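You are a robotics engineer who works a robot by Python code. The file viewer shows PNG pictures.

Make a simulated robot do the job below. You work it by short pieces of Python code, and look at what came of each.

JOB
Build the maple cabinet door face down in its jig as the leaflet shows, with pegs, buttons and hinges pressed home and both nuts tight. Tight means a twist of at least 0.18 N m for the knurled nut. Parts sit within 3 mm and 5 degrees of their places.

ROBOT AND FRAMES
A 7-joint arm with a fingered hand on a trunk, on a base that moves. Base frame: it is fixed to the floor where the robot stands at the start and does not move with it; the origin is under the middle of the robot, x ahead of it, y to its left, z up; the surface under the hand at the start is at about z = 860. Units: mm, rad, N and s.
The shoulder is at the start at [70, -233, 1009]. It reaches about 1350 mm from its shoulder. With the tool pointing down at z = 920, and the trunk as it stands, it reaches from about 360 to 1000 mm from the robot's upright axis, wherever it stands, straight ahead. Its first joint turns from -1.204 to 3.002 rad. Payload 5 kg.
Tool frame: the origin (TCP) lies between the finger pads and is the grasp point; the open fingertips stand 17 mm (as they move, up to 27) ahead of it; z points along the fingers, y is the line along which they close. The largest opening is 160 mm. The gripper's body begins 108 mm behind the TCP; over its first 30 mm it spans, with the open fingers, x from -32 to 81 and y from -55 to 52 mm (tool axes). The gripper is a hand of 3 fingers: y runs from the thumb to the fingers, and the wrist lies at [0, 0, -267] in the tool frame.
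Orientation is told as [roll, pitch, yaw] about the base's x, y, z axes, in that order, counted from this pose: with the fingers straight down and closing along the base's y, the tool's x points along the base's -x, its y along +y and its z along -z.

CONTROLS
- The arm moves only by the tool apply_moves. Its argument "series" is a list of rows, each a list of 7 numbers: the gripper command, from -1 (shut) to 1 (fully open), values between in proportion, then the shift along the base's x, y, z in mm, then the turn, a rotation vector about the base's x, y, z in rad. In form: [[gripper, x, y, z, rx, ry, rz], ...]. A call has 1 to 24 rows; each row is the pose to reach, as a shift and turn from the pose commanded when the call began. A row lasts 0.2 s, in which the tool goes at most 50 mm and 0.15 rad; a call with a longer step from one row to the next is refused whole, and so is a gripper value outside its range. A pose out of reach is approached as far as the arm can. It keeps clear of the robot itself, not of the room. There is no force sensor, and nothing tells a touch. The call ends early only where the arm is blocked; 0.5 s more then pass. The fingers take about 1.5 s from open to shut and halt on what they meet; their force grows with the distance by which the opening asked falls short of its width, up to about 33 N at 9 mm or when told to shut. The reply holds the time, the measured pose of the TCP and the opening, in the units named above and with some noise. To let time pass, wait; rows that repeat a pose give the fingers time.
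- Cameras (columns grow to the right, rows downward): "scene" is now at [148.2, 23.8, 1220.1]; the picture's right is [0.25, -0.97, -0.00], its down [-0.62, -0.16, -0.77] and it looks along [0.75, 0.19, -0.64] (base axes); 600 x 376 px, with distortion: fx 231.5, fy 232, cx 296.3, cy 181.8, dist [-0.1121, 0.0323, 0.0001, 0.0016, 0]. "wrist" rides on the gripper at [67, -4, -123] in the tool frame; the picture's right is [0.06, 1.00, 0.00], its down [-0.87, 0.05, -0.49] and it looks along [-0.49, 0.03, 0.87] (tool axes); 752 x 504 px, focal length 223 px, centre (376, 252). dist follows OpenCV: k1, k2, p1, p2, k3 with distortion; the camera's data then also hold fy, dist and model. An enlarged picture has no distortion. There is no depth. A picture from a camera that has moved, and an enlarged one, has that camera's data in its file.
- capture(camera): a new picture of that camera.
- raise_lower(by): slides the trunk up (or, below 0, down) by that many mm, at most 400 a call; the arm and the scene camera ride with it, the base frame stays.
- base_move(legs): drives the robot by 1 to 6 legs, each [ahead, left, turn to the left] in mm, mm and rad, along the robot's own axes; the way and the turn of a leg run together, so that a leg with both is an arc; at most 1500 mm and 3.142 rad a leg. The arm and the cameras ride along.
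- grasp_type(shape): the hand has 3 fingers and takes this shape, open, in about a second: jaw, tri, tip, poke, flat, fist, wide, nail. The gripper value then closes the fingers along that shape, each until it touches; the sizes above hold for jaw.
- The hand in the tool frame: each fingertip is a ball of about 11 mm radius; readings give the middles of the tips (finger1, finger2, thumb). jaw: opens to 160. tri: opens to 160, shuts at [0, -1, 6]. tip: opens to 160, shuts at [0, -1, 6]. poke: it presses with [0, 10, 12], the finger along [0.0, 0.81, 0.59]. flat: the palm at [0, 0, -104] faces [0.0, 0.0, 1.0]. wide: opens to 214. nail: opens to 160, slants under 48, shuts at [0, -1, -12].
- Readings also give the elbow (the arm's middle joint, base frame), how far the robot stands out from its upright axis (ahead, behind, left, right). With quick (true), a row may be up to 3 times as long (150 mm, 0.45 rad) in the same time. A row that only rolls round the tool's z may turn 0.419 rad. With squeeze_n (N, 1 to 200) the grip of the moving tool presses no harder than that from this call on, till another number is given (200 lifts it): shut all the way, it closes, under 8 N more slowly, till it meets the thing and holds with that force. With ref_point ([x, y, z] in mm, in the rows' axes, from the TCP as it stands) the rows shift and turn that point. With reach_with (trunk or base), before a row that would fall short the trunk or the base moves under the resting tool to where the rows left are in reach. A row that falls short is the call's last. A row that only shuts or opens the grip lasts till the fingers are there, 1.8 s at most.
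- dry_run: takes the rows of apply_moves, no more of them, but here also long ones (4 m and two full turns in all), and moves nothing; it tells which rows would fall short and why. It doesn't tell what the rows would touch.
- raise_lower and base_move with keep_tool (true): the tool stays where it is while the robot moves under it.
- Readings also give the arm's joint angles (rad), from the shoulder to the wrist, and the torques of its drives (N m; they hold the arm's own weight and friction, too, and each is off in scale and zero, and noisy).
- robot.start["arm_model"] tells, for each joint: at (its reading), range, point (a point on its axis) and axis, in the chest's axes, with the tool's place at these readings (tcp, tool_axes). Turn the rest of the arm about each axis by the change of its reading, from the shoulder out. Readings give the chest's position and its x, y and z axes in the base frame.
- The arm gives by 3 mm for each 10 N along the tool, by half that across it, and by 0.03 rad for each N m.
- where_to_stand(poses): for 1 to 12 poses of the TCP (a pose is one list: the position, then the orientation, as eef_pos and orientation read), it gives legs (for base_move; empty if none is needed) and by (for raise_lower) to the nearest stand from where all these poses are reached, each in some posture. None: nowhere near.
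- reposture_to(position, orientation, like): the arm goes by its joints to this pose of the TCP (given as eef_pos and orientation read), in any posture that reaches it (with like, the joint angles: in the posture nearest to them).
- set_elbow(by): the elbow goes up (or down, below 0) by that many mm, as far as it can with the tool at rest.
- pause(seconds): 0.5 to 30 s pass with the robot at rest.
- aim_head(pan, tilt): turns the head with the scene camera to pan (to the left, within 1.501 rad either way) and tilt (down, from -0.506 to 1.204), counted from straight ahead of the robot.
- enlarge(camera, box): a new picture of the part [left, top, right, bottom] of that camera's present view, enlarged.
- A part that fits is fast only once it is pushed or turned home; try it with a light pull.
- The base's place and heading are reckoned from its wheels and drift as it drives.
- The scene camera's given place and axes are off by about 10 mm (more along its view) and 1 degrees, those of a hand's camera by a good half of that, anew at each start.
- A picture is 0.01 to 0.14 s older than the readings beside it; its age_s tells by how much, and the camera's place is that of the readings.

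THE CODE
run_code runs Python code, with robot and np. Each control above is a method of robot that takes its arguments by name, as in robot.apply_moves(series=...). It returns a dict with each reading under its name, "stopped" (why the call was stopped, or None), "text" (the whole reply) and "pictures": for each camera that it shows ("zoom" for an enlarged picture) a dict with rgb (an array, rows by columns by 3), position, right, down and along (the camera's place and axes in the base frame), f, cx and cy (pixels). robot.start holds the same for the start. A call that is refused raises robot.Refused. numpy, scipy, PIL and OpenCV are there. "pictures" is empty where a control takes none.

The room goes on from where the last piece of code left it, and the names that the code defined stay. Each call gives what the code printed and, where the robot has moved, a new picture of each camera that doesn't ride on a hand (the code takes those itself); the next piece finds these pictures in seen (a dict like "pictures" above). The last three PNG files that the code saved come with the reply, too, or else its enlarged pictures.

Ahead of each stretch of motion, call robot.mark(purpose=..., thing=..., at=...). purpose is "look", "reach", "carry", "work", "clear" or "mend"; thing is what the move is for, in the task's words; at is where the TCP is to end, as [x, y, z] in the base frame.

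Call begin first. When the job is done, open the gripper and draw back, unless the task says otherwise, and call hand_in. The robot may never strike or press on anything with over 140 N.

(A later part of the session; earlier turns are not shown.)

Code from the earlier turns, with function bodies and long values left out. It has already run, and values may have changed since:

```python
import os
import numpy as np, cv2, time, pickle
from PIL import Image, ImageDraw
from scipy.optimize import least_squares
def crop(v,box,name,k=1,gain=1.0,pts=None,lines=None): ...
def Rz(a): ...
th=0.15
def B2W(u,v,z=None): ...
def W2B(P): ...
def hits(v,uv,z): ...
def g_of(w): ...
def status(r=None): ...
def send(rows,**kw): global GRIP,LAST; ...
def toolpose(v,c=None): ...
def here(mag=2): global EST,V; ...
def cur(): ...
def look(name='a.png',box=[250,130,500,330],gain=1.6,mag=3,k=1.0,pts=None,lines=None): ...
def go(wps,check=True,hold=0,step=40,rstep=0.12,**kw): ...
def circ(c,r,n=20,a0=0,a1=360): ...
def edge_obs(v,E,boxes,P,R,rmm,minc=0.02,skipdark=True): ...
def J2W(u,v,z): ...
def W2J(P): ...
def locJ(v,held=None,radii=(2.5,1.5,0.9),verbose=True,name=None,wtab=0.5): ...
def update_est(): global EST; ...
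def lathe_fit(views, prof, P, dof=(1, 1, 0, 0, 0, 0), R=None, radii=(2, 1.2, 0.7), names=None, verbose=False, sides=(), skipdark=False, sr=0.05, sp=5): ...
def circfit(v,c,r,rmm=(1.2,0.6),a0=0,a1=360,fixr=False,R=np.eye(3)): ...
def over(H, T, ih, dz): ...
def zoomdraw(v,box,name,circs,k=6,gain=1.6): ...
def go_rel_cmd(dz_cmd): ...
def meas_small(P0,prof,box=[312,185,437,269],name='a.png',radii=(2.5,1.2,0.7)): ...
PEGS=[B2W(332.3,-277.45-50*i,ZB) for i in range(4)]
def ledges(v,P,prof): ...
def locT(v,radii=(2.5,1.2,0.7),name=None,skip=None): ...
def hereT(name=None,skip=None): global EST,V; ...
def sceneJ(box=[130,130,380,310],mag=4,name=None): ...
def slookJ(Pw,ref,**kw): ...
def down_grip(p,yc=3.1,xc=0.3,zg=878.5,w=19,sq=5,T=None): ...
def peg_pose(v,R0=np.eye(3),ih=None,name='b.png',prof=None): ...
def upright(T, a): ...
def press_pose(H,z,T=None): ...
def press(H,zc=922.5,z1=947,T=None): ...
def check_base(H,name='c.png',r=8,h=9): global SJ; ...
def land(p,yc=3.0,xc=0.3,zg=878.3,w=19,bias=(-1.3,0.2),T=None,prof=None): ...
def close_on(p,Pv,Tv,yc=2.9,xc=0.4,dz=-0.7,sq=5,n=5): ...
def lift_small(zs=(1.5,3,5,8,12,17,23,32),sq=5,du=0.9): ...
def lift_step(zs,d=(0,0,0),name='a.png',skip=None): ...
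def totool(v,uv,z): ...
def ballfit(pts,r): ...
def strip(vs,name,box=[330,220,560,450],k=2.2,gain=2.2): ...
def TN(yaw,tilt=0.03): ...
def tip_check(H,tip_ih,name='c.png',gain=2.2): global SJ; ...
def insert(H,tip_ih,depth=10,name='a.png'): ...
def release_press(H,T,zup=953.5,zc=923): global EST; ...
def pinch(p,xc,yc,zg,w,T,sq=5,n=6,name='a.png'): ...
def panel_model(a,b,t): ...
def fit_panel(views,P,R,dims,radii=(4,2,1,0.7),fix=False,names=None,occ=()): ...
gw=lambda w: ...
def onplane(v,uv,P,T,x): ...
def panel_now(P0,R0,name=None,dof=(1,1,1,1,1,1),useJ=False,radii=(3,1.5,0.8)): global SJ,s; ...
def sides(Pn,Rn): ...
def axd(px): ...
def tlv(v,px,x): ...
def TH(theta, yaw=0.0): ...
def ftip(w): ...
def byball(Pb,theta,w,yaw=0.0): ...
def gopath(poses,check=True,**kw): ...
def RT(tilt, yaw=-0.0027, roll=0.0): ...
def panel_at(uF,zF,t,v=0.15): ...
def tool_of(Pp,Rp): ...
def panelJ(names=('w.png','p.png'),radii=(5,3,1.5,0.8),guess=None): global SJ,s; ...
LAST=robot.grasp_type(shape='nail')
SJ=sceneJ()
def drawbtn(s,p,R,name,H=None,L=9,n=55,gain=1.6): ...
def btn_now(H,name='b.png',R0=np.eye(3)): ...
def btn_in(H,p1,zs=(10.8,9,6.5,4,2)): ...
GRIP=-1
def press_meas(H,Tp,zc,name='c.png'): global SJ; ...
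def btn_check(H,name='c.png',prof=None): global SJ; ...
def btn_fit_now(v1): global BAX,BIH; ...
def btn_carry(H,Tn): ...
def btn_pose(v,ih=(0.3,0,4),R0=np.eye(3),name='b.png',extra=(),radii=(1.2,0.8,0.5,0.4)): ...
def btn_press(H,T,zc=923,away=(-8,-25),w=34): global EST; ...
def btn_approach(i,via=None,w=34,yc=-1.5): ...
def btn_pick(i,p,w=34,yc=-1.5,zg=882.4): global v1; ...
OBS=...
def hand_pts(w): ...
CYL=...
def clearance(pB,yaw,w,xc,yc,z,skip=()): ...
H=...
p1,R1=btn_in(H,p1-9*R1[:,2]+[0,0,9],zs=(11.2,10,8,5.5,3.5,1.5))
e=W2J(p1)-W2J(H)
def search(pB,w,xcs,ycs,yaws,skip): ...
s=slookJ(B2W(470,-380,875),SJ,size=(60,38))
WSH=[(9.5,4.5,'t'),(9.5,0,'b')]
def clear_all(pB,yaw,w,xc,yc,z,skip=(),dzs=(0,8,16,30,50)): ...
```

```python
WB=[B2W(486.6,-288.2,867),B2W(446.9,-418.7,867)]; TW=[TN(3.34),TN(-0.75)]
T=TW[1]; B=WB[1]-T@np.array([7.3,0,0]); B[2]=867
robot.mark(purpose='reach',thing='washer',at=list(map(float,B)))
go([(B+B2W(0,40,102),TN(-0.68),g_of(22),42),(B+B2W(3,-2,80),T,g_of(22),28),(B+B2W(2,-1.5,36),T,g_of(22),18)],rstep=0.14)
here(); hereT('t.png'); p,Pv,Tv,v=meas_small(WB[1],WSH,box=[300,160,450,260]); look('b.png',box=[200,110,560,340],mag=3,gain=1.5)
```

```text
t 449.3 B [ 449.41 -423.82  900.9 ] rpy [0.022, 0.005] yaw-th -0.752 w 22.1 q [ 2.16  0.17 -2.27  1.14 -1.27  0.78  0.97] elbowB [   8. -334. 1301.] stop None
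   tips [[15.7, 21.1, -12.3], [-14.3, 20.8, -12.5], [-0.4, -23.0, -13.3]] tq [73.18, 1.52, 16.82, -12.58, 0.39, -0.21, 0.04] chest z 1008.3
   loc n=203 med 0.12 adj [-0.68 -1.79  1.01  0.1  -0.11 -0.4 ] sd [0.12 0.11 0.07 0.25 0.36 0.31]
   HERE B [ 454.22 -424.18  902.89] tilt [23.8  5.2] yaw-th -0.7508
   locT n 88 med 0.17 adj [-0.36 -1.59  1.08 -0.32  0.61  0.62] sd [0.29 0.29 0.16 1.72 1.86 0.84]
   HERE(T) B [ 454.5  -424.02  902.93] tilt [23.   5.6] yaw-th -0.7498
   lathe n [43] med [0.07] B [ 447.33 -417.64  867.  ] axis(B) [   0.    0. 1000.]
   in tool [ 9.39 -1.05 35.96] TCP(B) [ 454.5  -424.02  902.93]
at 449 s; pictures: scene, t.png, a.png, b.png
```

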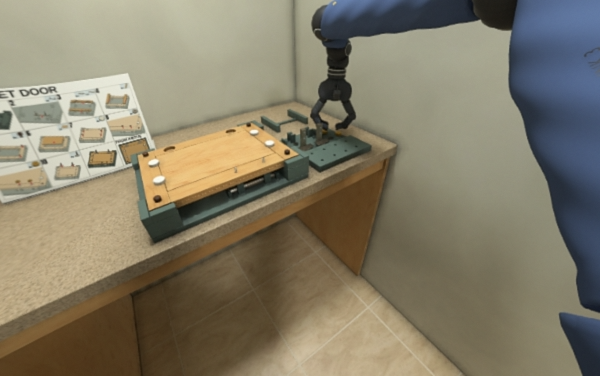

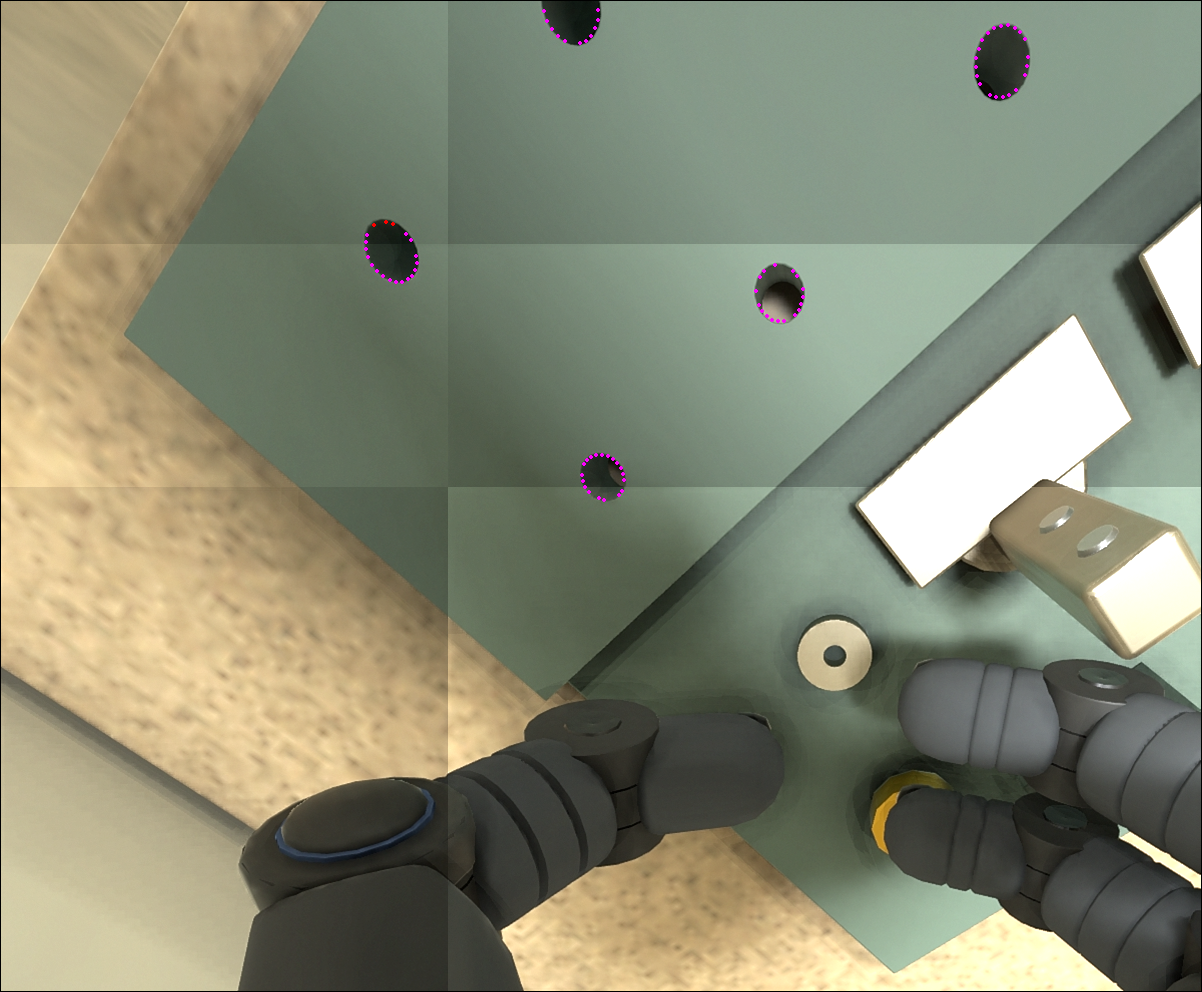

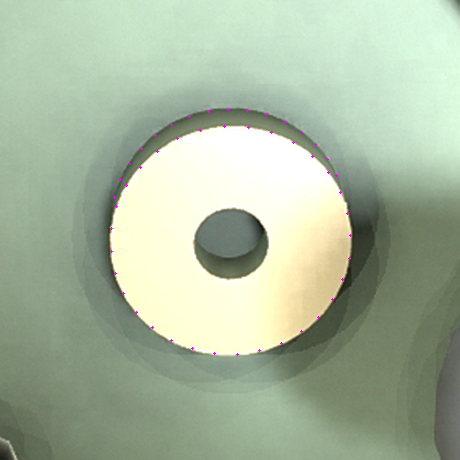

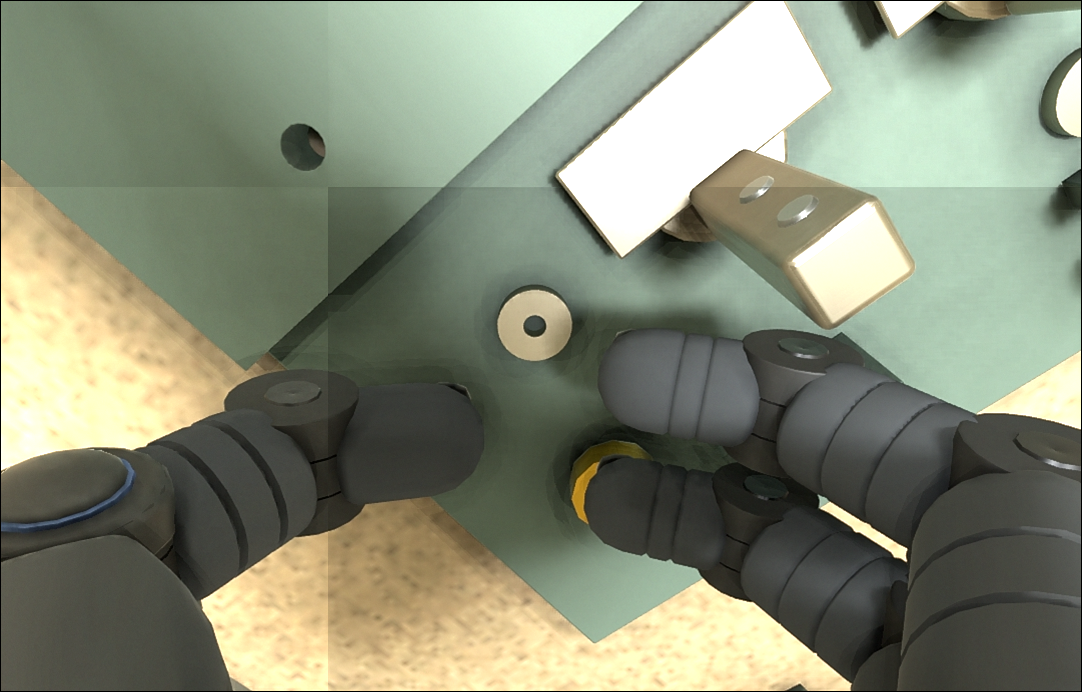

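```python
vb=look(None,box=[200,110,560,340],mag=3)
for px in [(828,326),(912,268),(793,262),(876,198)]:
    X=hits(vb,np.array([px],float),937.6)[0]; print('post top',W2B(X),'tool',Tv.T@(X-Pv))
P,T=cur(); Pg=p-T@np.array([7.3,0,0]); Pg[2]=876.5
go([(Pg+[0,0,12],T,GRIP,13),(Pg,T,GRIP,7)])
here(); hereT(); p,Pv,Tv,v=meas_small(p,WSH,box=[312,185,437,269]); look('b.png',box=[200,110,560,340],mag=3,gain=1.5)
```

```text
post top [ 456.88 -369.45  937.6 ] tool [ 35.64  42.34 -33.51]
post top [ 456.88 -355.54  937.6 ] tool [ 45.12  52.51 -33.22]
post top [ 444.52 -368.67  937.6 ] tool [ 45.22  34.49 -33.64]
post top [ 444.13 -355.17  937.6 ] tool [ 54.7   44.1  -33.36]
t 450.4 B [ 447.35 -422.09  876.1 ] rpy [0.025, 0.006] yaw-th -0.754 w 22.1 q [ 2.13  0.19 -2.25  1.18 -1.25  0.73  1.  ] elbowB [   5. -351. 1288.] stop None
   tips [[15.7, 21.1, -12.3], [-14.3, 20.8, -12.5], [-0.4, -23.0, -13.3]] tq [72.56, 0.89, 17.56, -11.48, 0.42, -0.21, 0.01] chest z 1008.3
   loc n=141 med 0.16 adj [-0.74 -0.44  1.05  0.72 -0.71 -0.13] sd [0.21 0.17 0.12 0.67 0.53 0.66]
   HERE B [ 452.05 -422.85  876.39] tilt [23.4  4.4] yaw-th -0.7519
   locT n 62 med 0.18 adj [-0.67 -0.39  1.4   1.5  -0.27  3.45] sd [0.24 0.26 0.17 1.79 1.87 0.86]
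   HERE(T) B [ 452.23 -422.51  876.69] tilt [23.8  5.2] yaw-th -0.7484
   lathe n [43] med [0.1] B [ 447.41 -417.47  867.  ] axis(B) [   0.    0. 1000.]
   in tool [6.9  0.18 9.73] TCP(B) [ 452.23 -422.51  876.69]
at 450 s; pictures: scene, a.png, b.png
```

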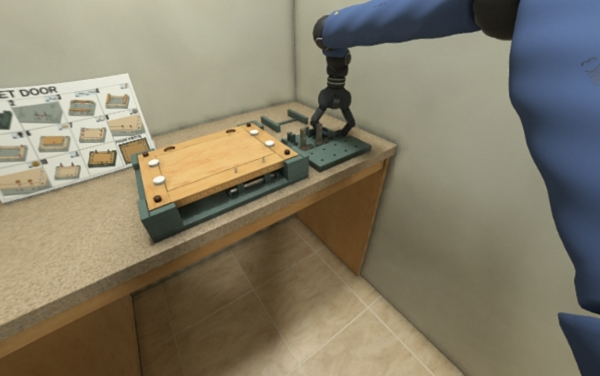

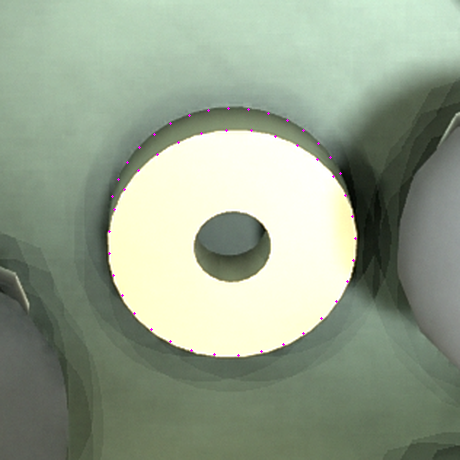

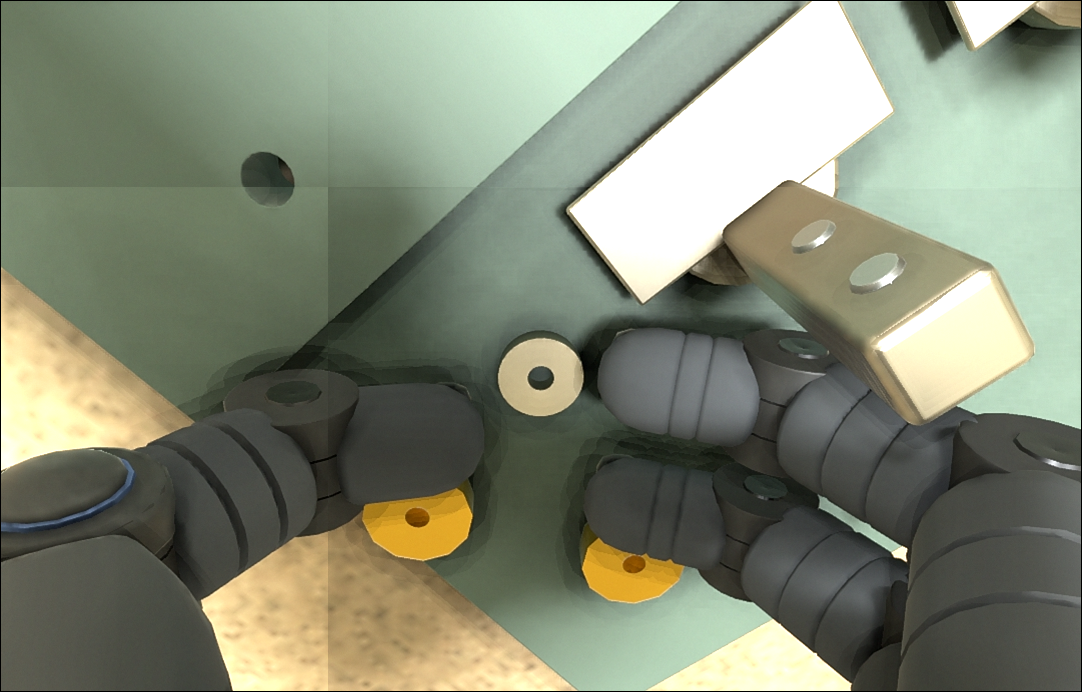

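```python
P,T=cur(); v0=pinch(p,7.3,-0.3,865.5,22,T,name=None)
here(); look('b.png',box=[312,195,437,279],mag=6,gain=1.6,k=1.3)
```

```text
t 453.0 B [ 447.73 -421.54  866.3 ] rpy [0.026, 0.006] yaw-th -0.754 w 6.8 q [ 2.13  0.19 -2.26  1.18 -1.23  0.73  1.02] elbowB [   6. -349. 1284.] stop None
   tips [[15.2, 15.8, -11.2], [-15.0, 8.1, -12.1], [0.3, -16.3, -14.3]] tq [67.64, 0.3, 15.06, -10.11, 0.33, -0.19, 0.01] chest z 1007.6
   loc n=114 med 0.11 adj [-0.95 -0.02  0.28  1.26  1.46  0.54] sd [0.19 0.15 0.1  0.56 0.5  0.62]
   HERE B [ 453.17 -422.    866.56] tilt [24.9  3.8] yaw-th -0.7508
at 453 s; pictures: scene, b.png
```

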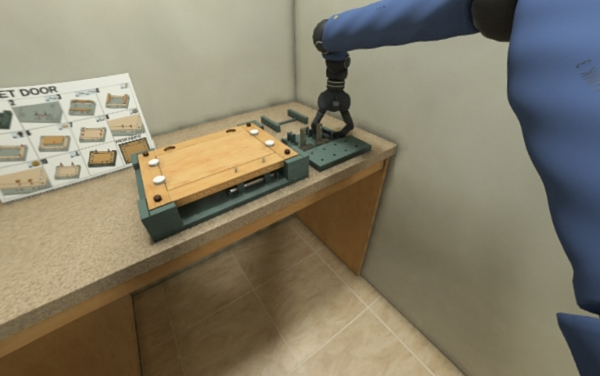

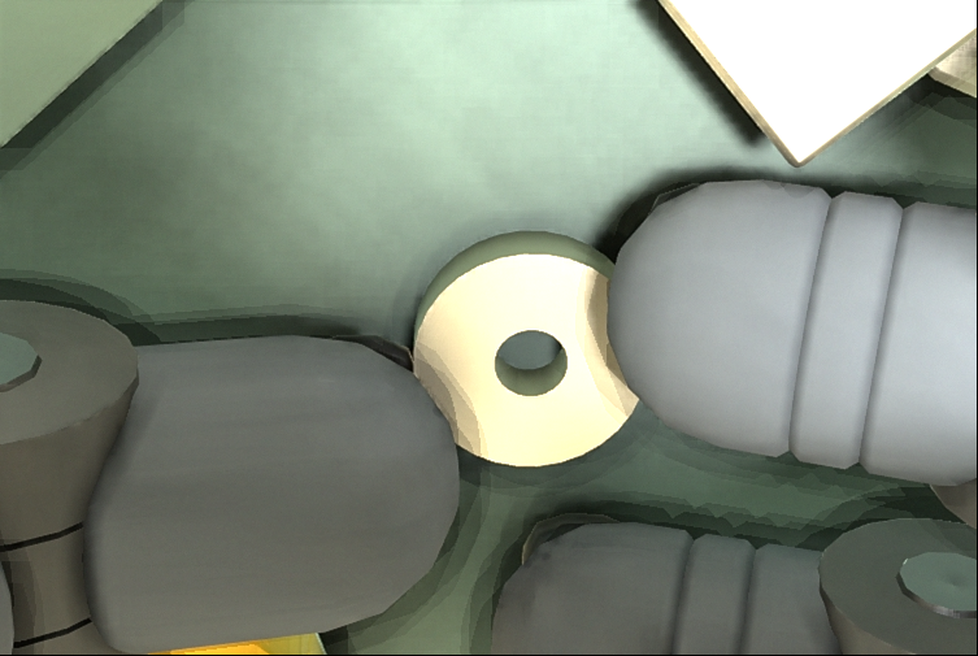

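```python
robot.mark(purpose='carry',thing='washer',at=list(map(float,cur()[0]+[0,0,26])))
send([[-1,0,0,z,0,0,0] for z in (2,5,11,18,26)]); status()
WSH=[(9.5,4.5,'t'),(2.9,4.5,'t'),(9.5,0,'b'),(2.9,0,'b')]
def ring_pose(v,prof,ih,name='b.png',R0=np.eye(3),good=45):
    Pv,Tv=toolpose(v); best=None
    for dx,dy,dz in [(0,0,0),(-1.5,0,0),(1.5,0,0),(0,1.5,0),(0,-1.5,0),(-1.5,1.5,0),(1.5,1.5,0),(-1.5,-1.5,0),(1.5,-1.5,0),(3,0,0),(-3,0,0)]:
        P0=Pv+Tv@(np.array(ih,float)+[dx,dy,dz])
        p,R=lathe_fit([v],prof,P0,dof=(1,1,1,1,1,0),R=R0,radii=(1.2,0.8,0.5,0.4),sr=0.25,sp=2.5,skipdark=False)
        C=R.T@(v.pos-p); a=np.degrees(np.arctan2(C[1],C[0]))
        E=np.vstack([circ((0,0,z),r,32) if k=='t' else circ((0,0,z),r,16,a-75,a+75) if k=='b' else circ((0,0,z),r,16,a+105,a+255) for r,z,k in prof])
        o=edge_obs(v,E,[],p,R,0.3,minc=0.01,skipdark=False); dd=((v.proj(p+o[:,:3]@R.T)-o[:,3:5])*o[:,5:7]).sum(1)/o[:,7]; sc=np.exp(-(dd/0.12)**2).sum()
        if best is None or sc>best[0]: best=(sc,p,R)
        if sc>good: break
    p,R=lathe_fit([v],prof,best[1],dof=(1,1,1,1,1,0),R=best[2],radii=(0.5,0.35),names=name,verbose=True,sr=0.25,sp=2.5,skipdark=False)
    print('   score %.0f base in tool'%best[0],Tv.T@(p-Pv),'axis in tool',(Tv.T@R[:,2]).round(3).tolist()); return p,R
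# calibrate the washer's profile on the picture of it lying on the tray
C=v.pos-p; a=np.degrees(np.arctan2(C[1],C[0]))
print('bottom',*[np.round(x,2) for x in (lambda c,r,n:(W2B(c),r,n))(*circfit(v,p,9.5,rmm=(0.6,0.4),a0=a-80,a1=a+80))])
for z in (4,4.5,5):
    c,r,n=circfit(v,p+[0,0,z],9.5,rmm=(0.6,0.4)); c2,r2,n2=circfit(v,c,2.9,rmm=(0.6,0.4)); print('top',z,W2B(c),round(r,2),n,'hole',W2B(c2),round(r2,2))
here(); v1=look('a.png',box=[312,195,437,279],mag=6,gain=1.3,k=1.3)
```

```text
t 454.4 B [ 448.38 -421.94  891.5 ] rpy [0.024, 0.005] yaw-th -0.753 w 6.1 q [ 2.15  0.18 -2.27  1.16 -1.26  0.76  0.99] elbowB [   4. -340. 1296.] stop None
   tips [[15.2, 15.8, -11.2], [-15.0, 8.1, -12.1], [-0.3, -17.1, -13.6]] tq [71.81, 0.74, 16.52, -12.67, 0.26, -0.11, -0.02] chest z 1007.7
bottom [ 446.86 -417.13  867.  ] 9.03 43
top 4 [ 447.68 -417.64  871.  ] 9.61 43 hole [ 447.67 -417.65  871.  ] 2.96
top 4.5 [ 447.49 -417.51  871.5 ] 9.57 46 hole [ 447.48 -417.52  871.5 ] 2.95
top 5 [ 447.3  -417.38  872.  ] 9.54 45 hole [ 447.29 -417.39  872.  ] 2.94
   loc n=175 med 0.12 adj [-0.09  0.66  0.22  1.44  0.25  1.51] sd [0.13 0.11 0.07 0.3  0.38 0.37]
   HERE B [ 453.39 -422.59  891.51] tilt [25.6  3.9] yaw-th -0.7507
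at 454 s; pictures: scene, a.png
```

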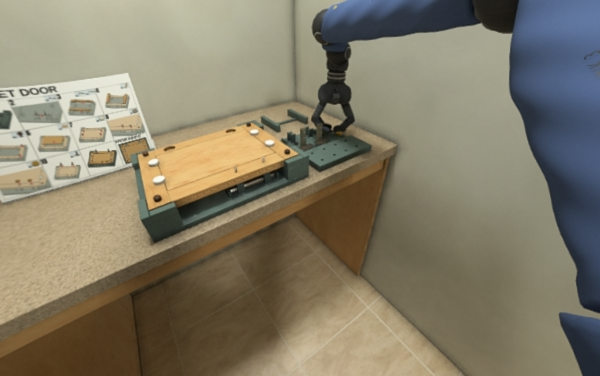

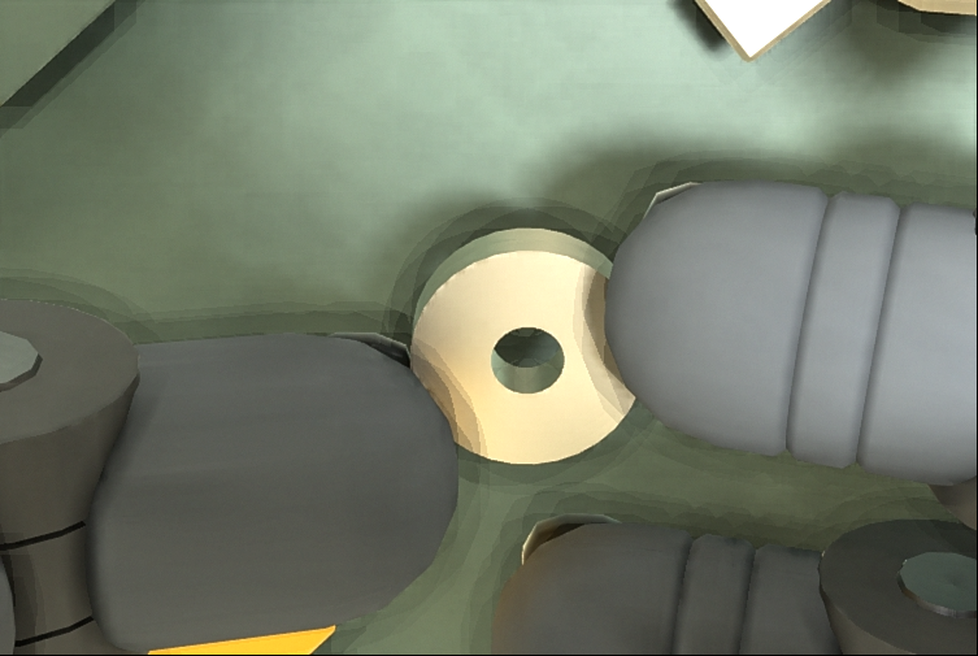

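```python
WSH=[(9.52,5,'t'),(2.94,5,'t'),(9.5,0,'b'),(2.94,0,'f')]
p1,R1=ring_pose(v1,WSH,(7.5,0,0),name=None); Pv,Tv=toolpose(v1); WIH=Tv.T@(p1-Pv); WAX=Tv.T@R1[:,2]
STUD=[J2W(-122.7,-17,20),J2W(-122.7,-93.8,20)]; S=STUD[0]; CYL.pop('wash2',None)
P,T=cur(); Tw=upright(TN(1.3),WAX)
robot.mark(purpose='carry',thing='washer',at=list(map(float,over(S,Tw,WIH,0))))
go([(P+[0,0,52]+B2W(1,-1,0),T,-1,24),(P+[0,0,84]+B2W(-6,20,0),TN(-0.6),-1,24),(over(S,Tw,WIH,46)+B2W(8,-30,0),Tw,-1),(over(S,Tw,WIH,42),Tw,-1,25)],step=42,rstep=0.14)
here(); locJ(V); update_est(); v1=look('a.png',box=[312,175,437,265],mag=6,gain=1.3,k=1.4)
p1,R1=ring_pose(v1,WSH,WIH)
```

```text
lathe n [83] med [0.01] B [ 447.71 -417.52  891.53] axis(B) [ -30.   -8. 1000.]
   score 82 base in tool [ 7.61 -0.17  0.  ] axis in tool [0.02, -0.001, -1.0]
t 458.8 B [346.15  -5.59 975.9 ] rpy [-0.003, 0.02] yaw-th 1.296 w 6.1 q [ 2.54  0.02 -2.06  1.8  -0.9   0.83 -0.14] elbowB [ -56. -178. 1464.] stop None
   tips [[15.2, 15.8, -11.2], [-15.0, 8.1, -12.1], [-0.3, -17.1, -13.6]] tq [46.81, 13.72, 14.02, -14.65, 0.26, -0.08, -0.1] chest z 1009.2
   loc n=184 med 0.08 adj [ 0.44  0.25  1.51  0.32  1.95 -0.04] sd [0.2  0.17 0.14 0.37 0.23 0.32]
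   HERE B [350.87  -6.14 975.96] tilt [-0.6 22.2] yaw-th 1.2985
   locJ wrist n 413 med 0.14 table 184 0.10 adj [ 1.32 -0.58  1.17  1.72  2.35  1.35] sd [0.06 0.1  0.07 0.28 0.15 0.21]
   HERE(J) [-121.48   -8.96   62.71] tilt [-0.1 20.8] yaw-J 1.3026
   lathe n [81] med [0.03] B [349.79 -13.85 975.22] axis(B) [-12. -35. 999.]
   score 71 base in tool [ 7.16 -0.22  0.63] axis in tool [0.058, 0.002, -0.998]
at 459 s; pictures: scene, a.png, b.png
```

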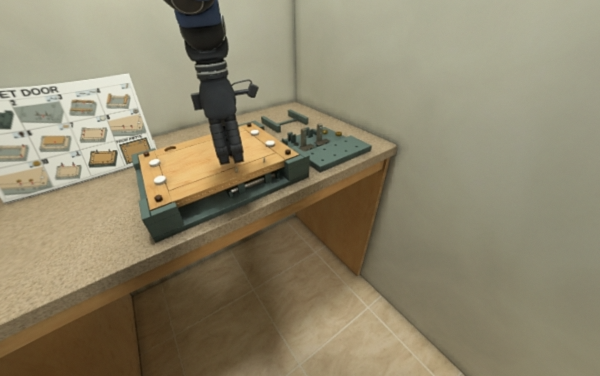

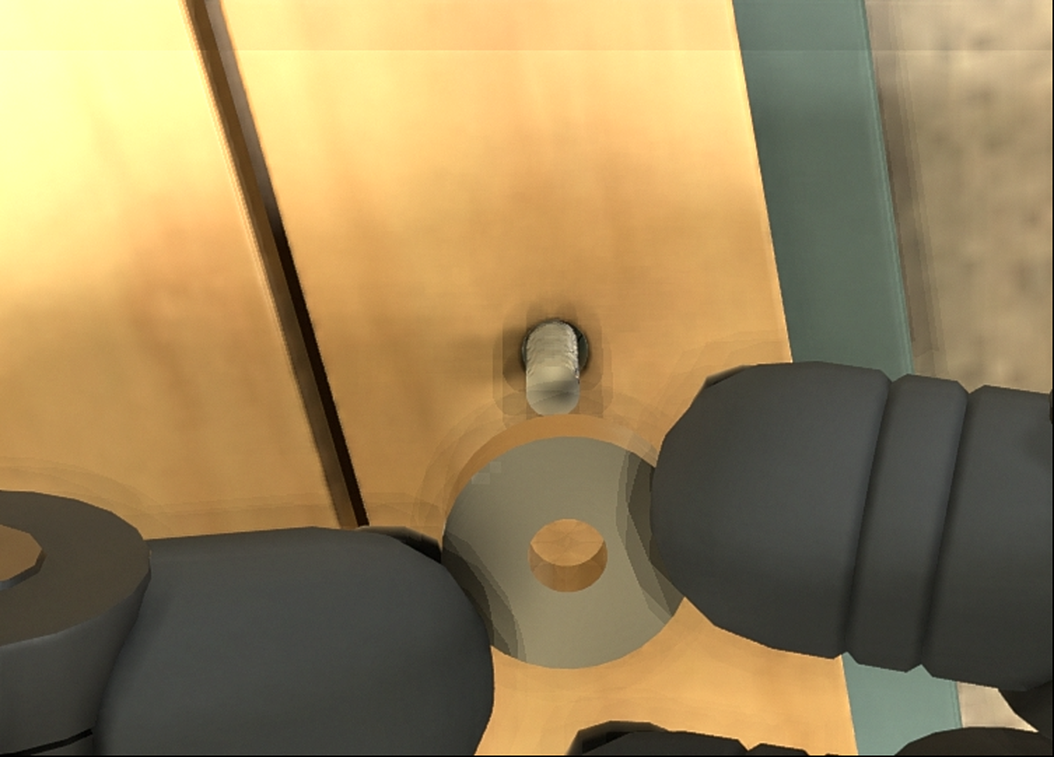

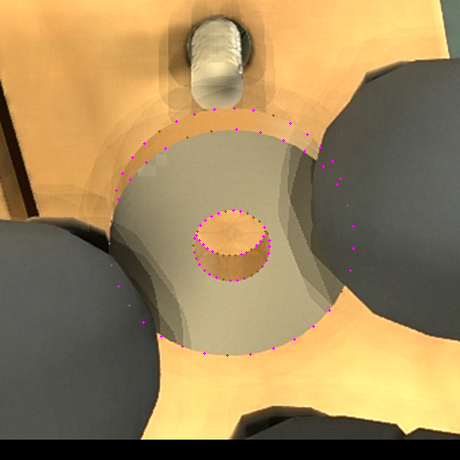

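```python
c,r,n=circfit(v1,S,3.5,rmm=(0.8,0.5)); print('rail hole',W2J(c),r,n)
SJ=sceneJ(); s=slookJ(S,SJ)
def stud_fit(views,S,name=None):
    # a rod of 2.5 mm radius with a round tip: place from its two flanks and the dome in each view
    def E_of(v,S,h):
        C=v.pos-(S+[0,0,h]); C/=np.linalg.norm(C); e1=np.cross([0,0,1.],C); e1/=np.linalg.norm(e1); e2=np.cross(C,e1); E=[]
        for sg in (1,-1):
            for z in np.linspace(h-7,h,8): E.append([*(sg*2.5*e1+[0,0,z]),0,0,1])
        for a in np.radians(np.linspace(15,165,11)): E.append([*(2.5*(np.cos(a)*e1+np.sin(a)*e2)+[0,0,h]),*(-np.sin(a)*e1+np.cos(a)*e2)])
        return np.array(E)
    X=np.array(S,float); h=13.0
    for q in (1.2,0.7,0.5):
        O=[edge_obs(v,E_of(v,X,h),[],X,np.eye(3),q,skipdark=False) for v in views]
        def f(x):
            r=[((v.proj(X+x+o[:,:3])-o[:,3:5])*o[:,5:7]).sum(1)/o[:,7]/0.15 for v,o in zip(views,O)]; r=np.concatenate(r)
            return np.r_[np.sign(r)*np.sqrt(np.log1p(r*r)),x/2]
        x=least_squares(f,np.zeros(3)).x; X=X+x*[1,1,0]; h+=x[2]
    print('stud',W2J(X).round(2),'dome centre h %.1f'%h,[len(o) for o in O])
    if name:
        ims=[]
        for v in views:
            uv=v.proj(X+E_of(v,X,h)[:,:3]); c=uv.mean(0); n=int(11*v.f/np.linalg.norm(X-v.pos)); lo=(c-n).astype(int); k=460/(2*n); im=crop(v,[*lo,*(lo+2*n)],'_t.png',k,1.4); dr=ImageDraw.Draw(im)
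            for a in (uv-lo+.5)*k: dr.ellipse([a[0]-1.5,a[1]-1.5,a[0]+1.5,a[1]+1.5],fill=(255,0,255))
            ims.append(im)
        os.remove('_t.png'); o=Image.new('RGB',(460*len(ims),460)); [o.paste(im,(460*i,0)) for i,im in enumerate(ims)]; o.save(name)
    return X,h
Sx,h=stud_fit([v1,s],S,'c.png'); print('washer - stud',W2J(p1)-W2J(Sx))
```

```text
rail hole [-122.4  -16.5   20. ] 3.1484945304246335 29
   locJ scene n 781 med 0.18 table 252 0.08 adj [ 1.02 -0.91  0.35  0.32  0.55  0.13] sd [0.11 0.16 0.12 0.12 0.11 0.19]
stud [-122.53  -16.6    20.  ] dome centre h 11.9 [25, 21]
washer - stud [-0.64  0.67 42.22]
at 459 s; pictures: c.png
```

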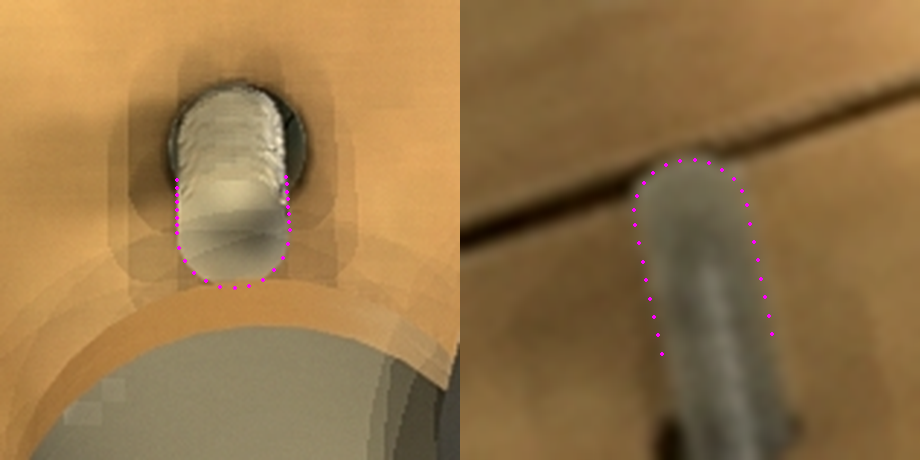

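```python
S=Sx.copy(); P,T=cur(); WIH=(WIH+T.T@(p1-P))/2; WAX=(WAX+T.T@R1[:,2])/2; Tw=upright(T,WAX)
go([(over(S,Tw,WIH,28),Tw,-1,14),(over(S,Tw,WIH,17.5),Tw,-1,7)])
def ring_now(S,prof,ih,name='b.png'):
    here(); locJ(V); update_est()
    v1=look(None,box=[312,195,437,279],mag=6); p1,R1=ring_pose(v1,prof,ih,name=name)
    P,T=cur(); print('   base - stud (jig axes)',W2J(p1)-W2J(S),'by ih',W2J(P+T@ih)-W2J(S)); return p1,R1
p1,R1=ring_now(S,WSH,WIH)
```

```text
t 460.0 B [348.54  -7.17 949.7 ] rpy [-0.002, 0.036] yaw-th 1.298 w 5.3 q [ 2.52  0.01 -2.07  1.82 -0.9   0.79 -0.13] elbowB [ -38. -179. 1455.] stop None
   tips [[15.8, 16.6, -9.6], [-15.0, 8.1, -12.1], [-0.3, -17.1, -13.6]] tq [47.42, 13.84, 15.1, -13.63, 0.23, -0.28, 0.04] chest z 1009.2
   loc n=53 med 0.07 adj [-1.03 -0.31  0.44 -1.22  0.42 -0.8 ] sd [0.26 0.17 0.18 0.47 0.37 0.26]
   HERE B [351.39  -7.18 950.62] tilt [-0.6 37.3] yaw-th 1.2976
   locJ wrist n 354 med 0.13 table 53 0.05 adj [ 0.69 -0.84 -0.02  0.22  1.4   0.78] sd [0.06 0.12 0.07 0.36 0.15 0.23]
   HERE(J) [-120.16   -9.81   37.25] tilt [ 0.6 35.9] yaw-J 1.3019
   lathe n [83] med [0.02] B [350.61 -14.84 949.72] axis(B) [-89. -26. 996.]
   score 79 base in tool [7.41 0.22 0.8 ] axis in tool [0.085, 0.08, -0.993]
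   base - stud (jig axes) [ 0.19 -0.31 16.72] by ih [ 0.6  -0.38 17.2 ]
at 460 s; pictures: scene, b.png
```

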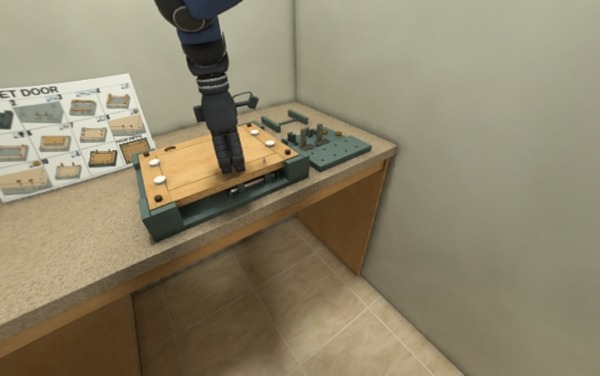

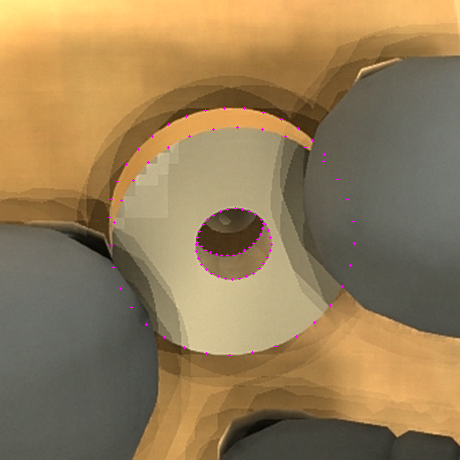

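```python
P,T=cur(); ih=T.T@(p1-P)
gopath([(over(S,T,ih,z),T,-1) for z in (14.5,12,9,5.5,2.5,1.0)],check=False)
p1,R1=ring_now(S,WSH,ih)
```

```text
rows 6 max step 3.5 rot 0.000
t 461.5 B [347.37  -5.57 934.5 ] rpy [-0.002, 0.036] yaw-th 1.298 w 4.8 q [ 2.5   0.01 -2.07  1.83 -0.89  0.76 -0.12] elbowB [ -34. -183. 1448.] stop None
   tips [[15.3, 14.6, -10.0], [-15.0, 8.1, -12.1], [-0.3, -17.1, -13.6]] tq [48.5, 13.33, 14.91, -13.23, 0.09, -0.31, 0.09] chest z 1009.2
   loc n=8 med 1.85 adj [-2.04 -1.39  1.9  -1.24  1.25 -1.13] sd [0.53 0.55 0.48 2.46 1.58 0.54]
   HERE B [349.57  -7.08 935.33] tilt [ 0.3 38.1] yaw-th 1.2972
   locJ wrist n 263 med 0.14 table 8 0.70 adj [-0.31 -1.83  0.69 -0.09  0.2  -0.43] sd [0.1  0.14 0.1  0.48 0.31 0.35]
   HERE(J) [-121.65   -9.71   21.2 ] tilt [-0.6 36.8] yaw-J 1.3006
   lathe n [68] med [0.02] B [349.53 -14.93 933.56] axis(B) [-34. -26. 999.]
   score 61 base in tool [ 7.49 -0.24  0.91] axis in tool [0.071, 0.025, -0.997]
   base - stud (jig axes) [-0.89 -0.41  0.56] by ih [-1.31 -0.22  0.67]
at 462 s; pictures: scene, b.png
```

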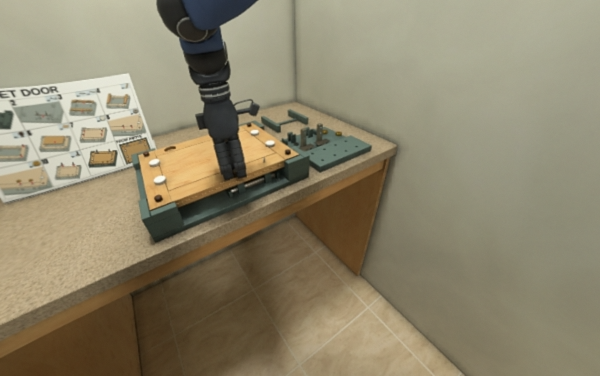

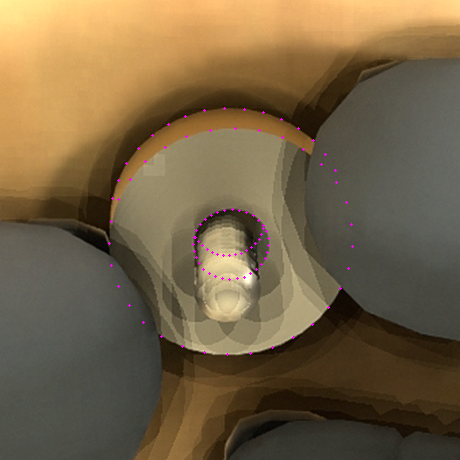

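```python
P,T=cur()
robot.mark(purpose='clear',thing='washer',at=list(map(float,P+[0,0,32])))
send([[g_of(22),0,0,0,0,0,0]],squeeze_n=200); EST=(LAST['clock'],P,T,None)
T1=TW[0]; B=WB[0]-T1@np.array([7.3,-1.5,0]); B[2]=867
robot.mark(purpose='reach',thing='washer',at=list(map(float,B)))
go([(P+[0,0,22],T,g_of(22),14),(P+B2W(8,-18,36),TN(1.5),g_of(22),22),(B+B2W(-8,25,102),TN(3.2),g_of(22)),(B+[0,0,82],T1,g_of(22),26),(B+[0,0,42],T1,g_of(22),18)],step=42,rstep=0.14)
here(); p,Pv,Tv,v=meas_small(WB[0],WSH,box=[300,160,450,260]); vb=look('b.png',box=[150,60,620,380],mag=3,gain=1.5)
SJ=sceneJ(); s=slookJ(S,SJ); uv=s.proj(S[None])[0].astype(int); zoomdraw(s,[uv[0]-45,uv[1]-50,uv[0]+45,uv[1]+25],'c.png',[(S,9.5,(255,0,0)),(S+[0,0,5],9.5,(0,0,255))],k=8)
```

```text
t 467.5 B [ 475.04 -290.35  909.  ] rpy [0.024, 0.002] yaw-th -2.944 w 22.1 q [ 2.34 -0.01 -2.46  1.36 -0.85  0.89 -2.66] elbowB [  20. -234. 1377.] stop None
   tips [[15.4, 22.7, -11.0], [-15.3, 21.7, -12.0], [0.2, -24.2, -13.4]] tq [65.04, 8.37, 12.37, -14.9, 0.32, -0.36, 0.07] chest z 1008.7
   loc n=156 med 0.23 adj [-0.05  1.2  -0.06 -1.3   1.82 -0.13] sd [0.14 0.11 0.18 0.54 0.48 0.37]
   HERE B [ 480.19 -291.29  908.79] tilt [24.6 -0. ] yaw-th -2.9438
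   lathe n [87] med [0.04] B [ 485.91 -287.54  867.  ] axis(B) [   0.    0. 1000.]
   in tool [ 6.36 -3.59 41.71] TCP(B) [ 480.19 -291.29  908.79]
   locJ scene n 840 med 0.18 table 234 0.08 adj [ 1.09 -0.93  0.32  0.38  0.56  0.05] sd [0.12 0.18 0.13 0.13 0.12 0.2 ]
at 468 s; pictures: scene, a.png, b.png, c.png
```

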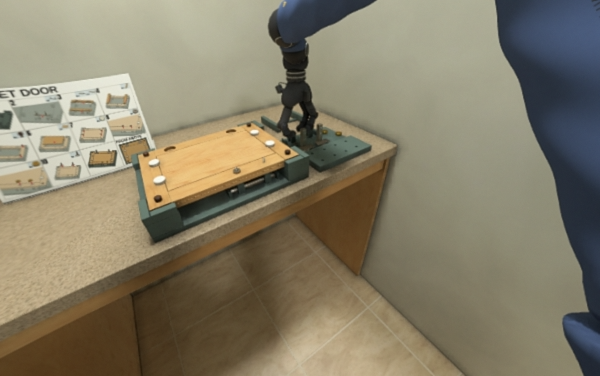

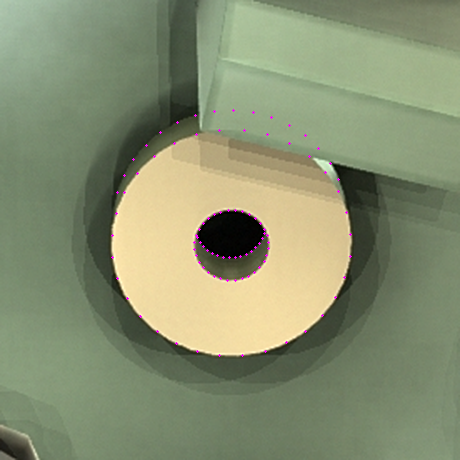

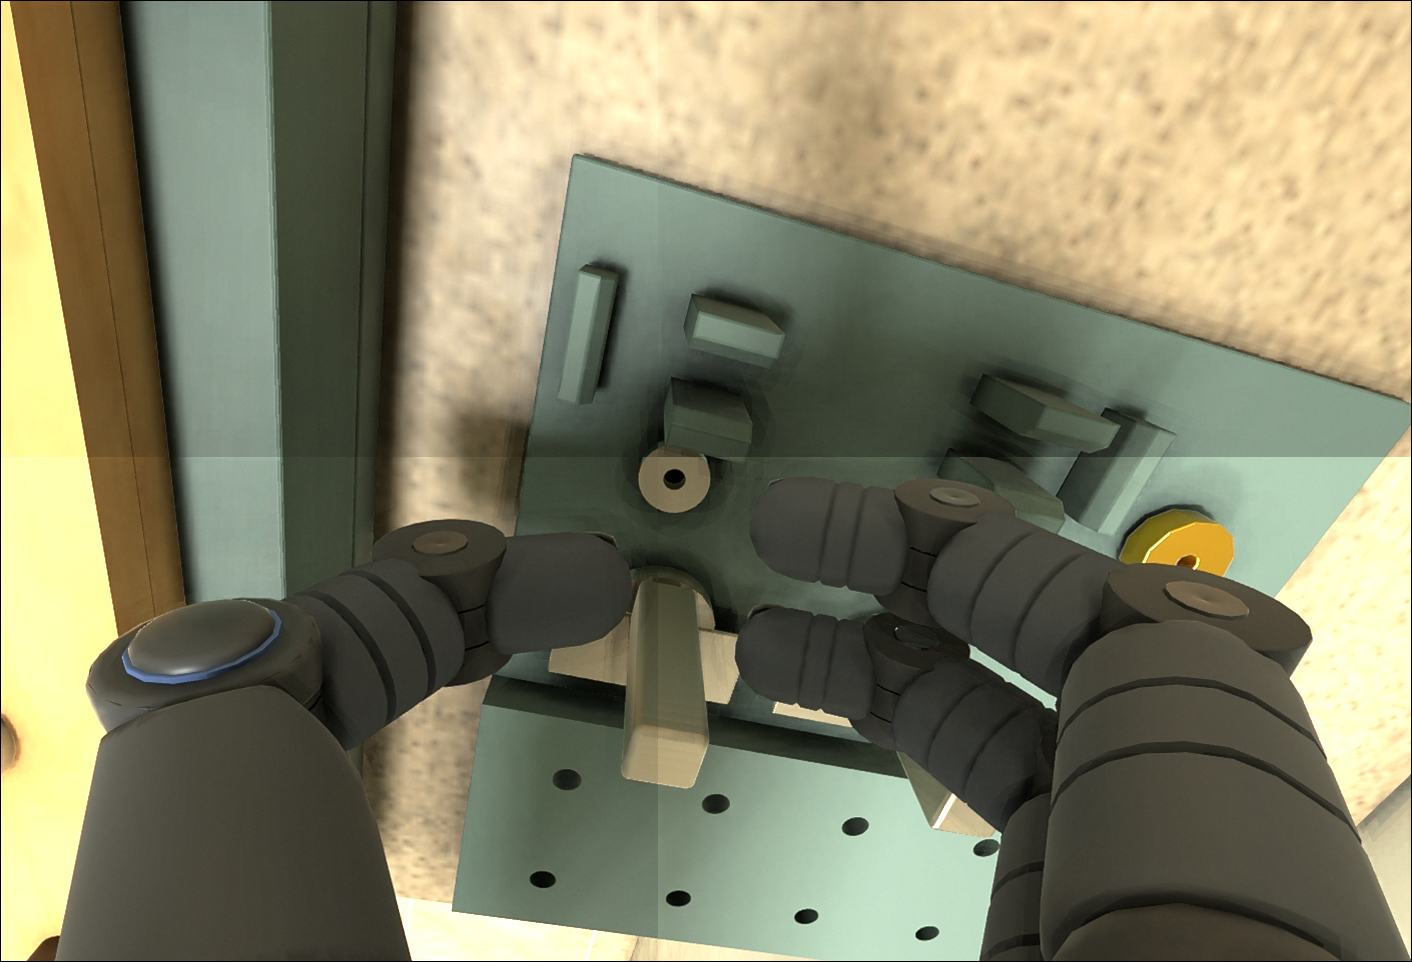

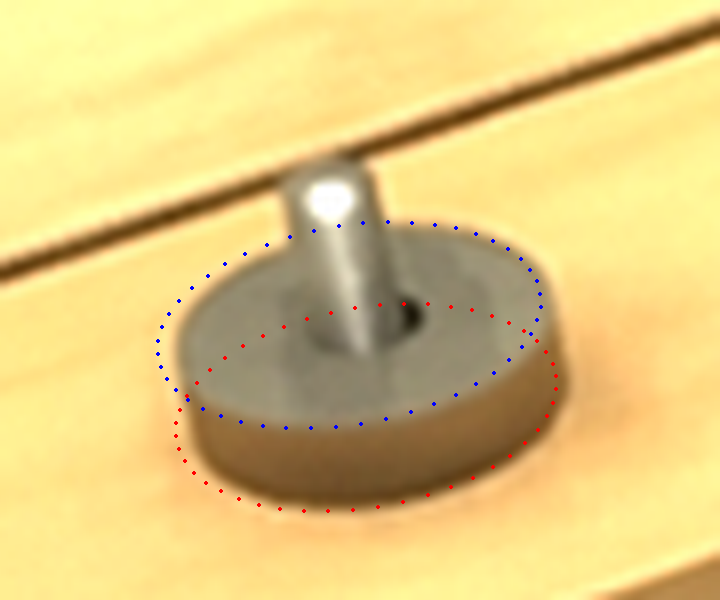

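```python
P,T=cur(); Pg=p-T@np.array([7.3,-1.5,0]); Pg[2]=867
for n,px,z in [('fork1 near top R',(746,459),897),('fork1 near top L',(665,445),897),('fork2 near top',(1060,533),897),('post1 top a',(622,776),937.6),('post1 top b',(694,788),937.6),('post1 top c',(708,742),937.6),('post1 top d',(634,728),937.6),('post2 top',(932,826),937.6),('post2 top b',(990,838),937.6)]:
    X=hits(vb,np.array([px],float),z)[0]; print(n,W2B(X),'tool at grip',T.T@(X-Pg))
print(clear_all(W2B(p),3.34,22,7.3,-1.5,867)); print(clear_all(W2B(p),3.34,9,7.3,-1.5,867))
```

```text
fork1 near top R [ 503.4  -299.13  897.  ] tool at grip [ 22.17  14.04 -29.66]
fork1 near top L [ 502.23 -280.82  897.  ] tool at grip [ 24.62  -4.14 -30.11]
fork2 near top [ 503.64 -377.88  897.  ] tool at grip [  6.93  91.28 -27.77]
post1 top a [ 443.54 -285.52  937.6 ] tool at grip [-33.85 -10.06 -70.87]
post1 top b [ 443.49 -301.09  937.6 ] tool at grip [-36.97   5.19 -70.49]
post1 top c [ 456.59 -300.55  937.6 ] tool at grip [-24.01   7.23 -70.44]
post1 top d [ 456.87 -285.15  937.6 ] tool at grip [-20.71  -7.81 -70.81]
post2 top [ 443.79 -356.07  937.6 ] tool at grip [-47.47  59.14 -69.17]
post2 top b [ 443.03 -370.81  937.6 ] tool at grip [-51.11  73.44 -68.82]
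[(-0.2, 'fork1'), (2.3, 'fork2'), (4.0, 'post2'), (5.8, 'post1'), (7.0, 'cup1'), (7.6, 'jigside'), (12.8, 'plate1'), (14.5, 'cup2')]
[(-3.6, 'fork1'), (0.4, 'post1'), (2.4, 'cup1'), (3.6, 'post2'), (6.1, 'fork2'), (10.4, 'jigside'), (11.5, 'plate1')]
at 468 s; pictures: none, as the robot has not moved
```

```python
OBS['fork1']=((502.8,-299.2,867),(532,-280.6,897)); OBS['fork2']=((503.2,-377.5,867),(532,-358,897)); OBS['stop2']=((503,-402,867),(532.6,-393,888))
OBS['post1']=((442.3,-301.6,870),(458.2,-285,937.6)); OBS['post2']=((442.3,-371.6,870),(458.2,-355.3,937.6))
def hand_pts2(w1,w2,wt):
    a,b,c=hand_pts(w1),hand_pts(w2),hand_pts(wt); n=len(a)//3
    return np.vstack([a[:n],b[n:2*n],c[2*n:]])
def clr(PB,yaw,S,dzs=(0,)):
    T=Rz(-th)@TN(yaw); X=PB+S[:,:3]@T.T; out=[]; X=np.vstack([X+[0,0,dz] for dz in dzs]); r=np.tile(S[:,3],len(dzs))
    for n,(lo,hi) in OBS.items(): out.append((round(float((np.linalg.norm(np.maximum(np.maximum(np.array(lo)-X,X-np.array(hi)),0),axis=1)-r).min()),1),n))
    for n,(c,rr,zt) in CYL.items(): out.append((round(float((np.hypot(np.maximum(np.linalg.norm(X[:,:2]-c,axis=1)-rr,0),np.maximum(X[:,2]-zt,0))-r).min()),1),n))
    return [a for a in sorted(out) if a[0]<7]
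for yaw in (3.34,3.40,3.46):
  T=Rz(-th)@TN(yaw)
  for sh in (6,9):
    A=W2B(p)-T@[7.3,-2.8,0]; A[2]=867; Bp=A+T[:,1]*[1,1,0]*sh
    print(yaw,sh,'down',clr(A,yaw,hand_pts(22),(0,8,16,30)),'\n    slid',clr(Bp,yaw,hand_pts(22)),'\n    shut',clr(Bp,yaw,hand_pts2(10.6,-5,9),(0,10,20,40,60)))
```

```text
3.34 6 down [(0.8, 'fork1'), (4.6, 'post2'), (6.9, 'post1')] 
    slid [(3.0, 'fork2'), (5.8, 'post2'), (6.0, 'fork1')] 
    shut [(0.6, 'post1'), (1.0, 'fork1'), (2.6, 'cup1'), (4.7, 'post2'), (6.3, 'fork2')]
3.34 9 down [(0.8, 'fork1'), (4.6, 'post2'), (6.9, 'post1')] 
    slid [(0.4, 'fork2'), (5.7, 'post2')] 
    shut [(3.0, 'post1'), (3.6, 'fork1'), (3.9, 'fork2'), (4.6, 'cup1'), (5.3, 'post2')]
3.4 6 down [(-0.4, 'fork1')] 
    slid [(4.2, 'fork2'), (4.9, 'fork1')] 
    shut [(-0.2, 'fork1'), (2.3, 'post1'), (4.2, 'cup1')]
3.4 9 down [(-0.4, 'fork1')] 
    slid [(1.5, 'fork2')] 
    shut [(2.4, 'fork1'), (4.7, 'post1'), (5.1, 'fork2'), (6.3, 'cup1')]
3.46 6 down [(-1.6, 'fork1')] 
    slid [(3.8, 'fork1'), (5.6, 'fork2')] 
    shut [(-1.4, 'fork1'), (3.9, 'post1'), (5.8, 'cup1')]
3.46 9 down [(-1.6, 'fork1')] 
    slid [(2.9, 'fork2'), (6.7, 'fork1'), (6.9, 'post1')] 
    shut [(1.3, 'fork1'), (6.3, 'fork2'), (6.5, 'post1')]
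at 468 s; pictures: none, as the robot has not moved
```

```python
T=TN(3.36); Pg=p-T@np.array([8.6,-3.2,0]); Pg[2]=876.5
go([(Pg+[0,0,27],T,GRIP,6),(Pg+[0,0,14],T,GRIP,8),(Pg,T,GRIP,8)],ease=False)
here(); p,Pv,Tv,v=meas_small(p,WSH,box=[312,185,437,269]); vb=look('b.png',box=[200,110,560,380],mag=3,gain=1.5)
```

```text
t 469.0 B [ 473.54 -290.93  875.8 ] rpy [0.03, -0.001] yaw-th -2.921 w 22.1 q [ 2.31  0.   -2.46  1.39 -0.83  0.84 -2.66] elbowB [  32. -243. 1366.] stop None
   tips [[15.4, 22.7, -11.0], [-15.3, 21.7, -12.0], [0.2, -24.2, -13.4]] tq [67.41, 7.95, 13.06, -15.06, 0.23, -0.25, 0.01] chest z 1008.7
   loc n=88 med 0.11 adj [-0.76 -0.46  1.29 -1.01  0.03 -1.45] sd [0.16 0.1  0.21 0.66 0.79 0.39]
   HERE B [ 478.5  -292.76  875.55] tilt [33.4 -2.3] yaw-th -2.9201
   lathe n [77] med [0.02] B [ 486.06 -287.6   867.  ] axis(B) [   0.    0. 1000.]
   in tool [ 8.52 -3.66  8.41] TCP(B) [ 478.5  -292.76  875.55]
at 469 s; pictures: scene, a.png, b.png
```

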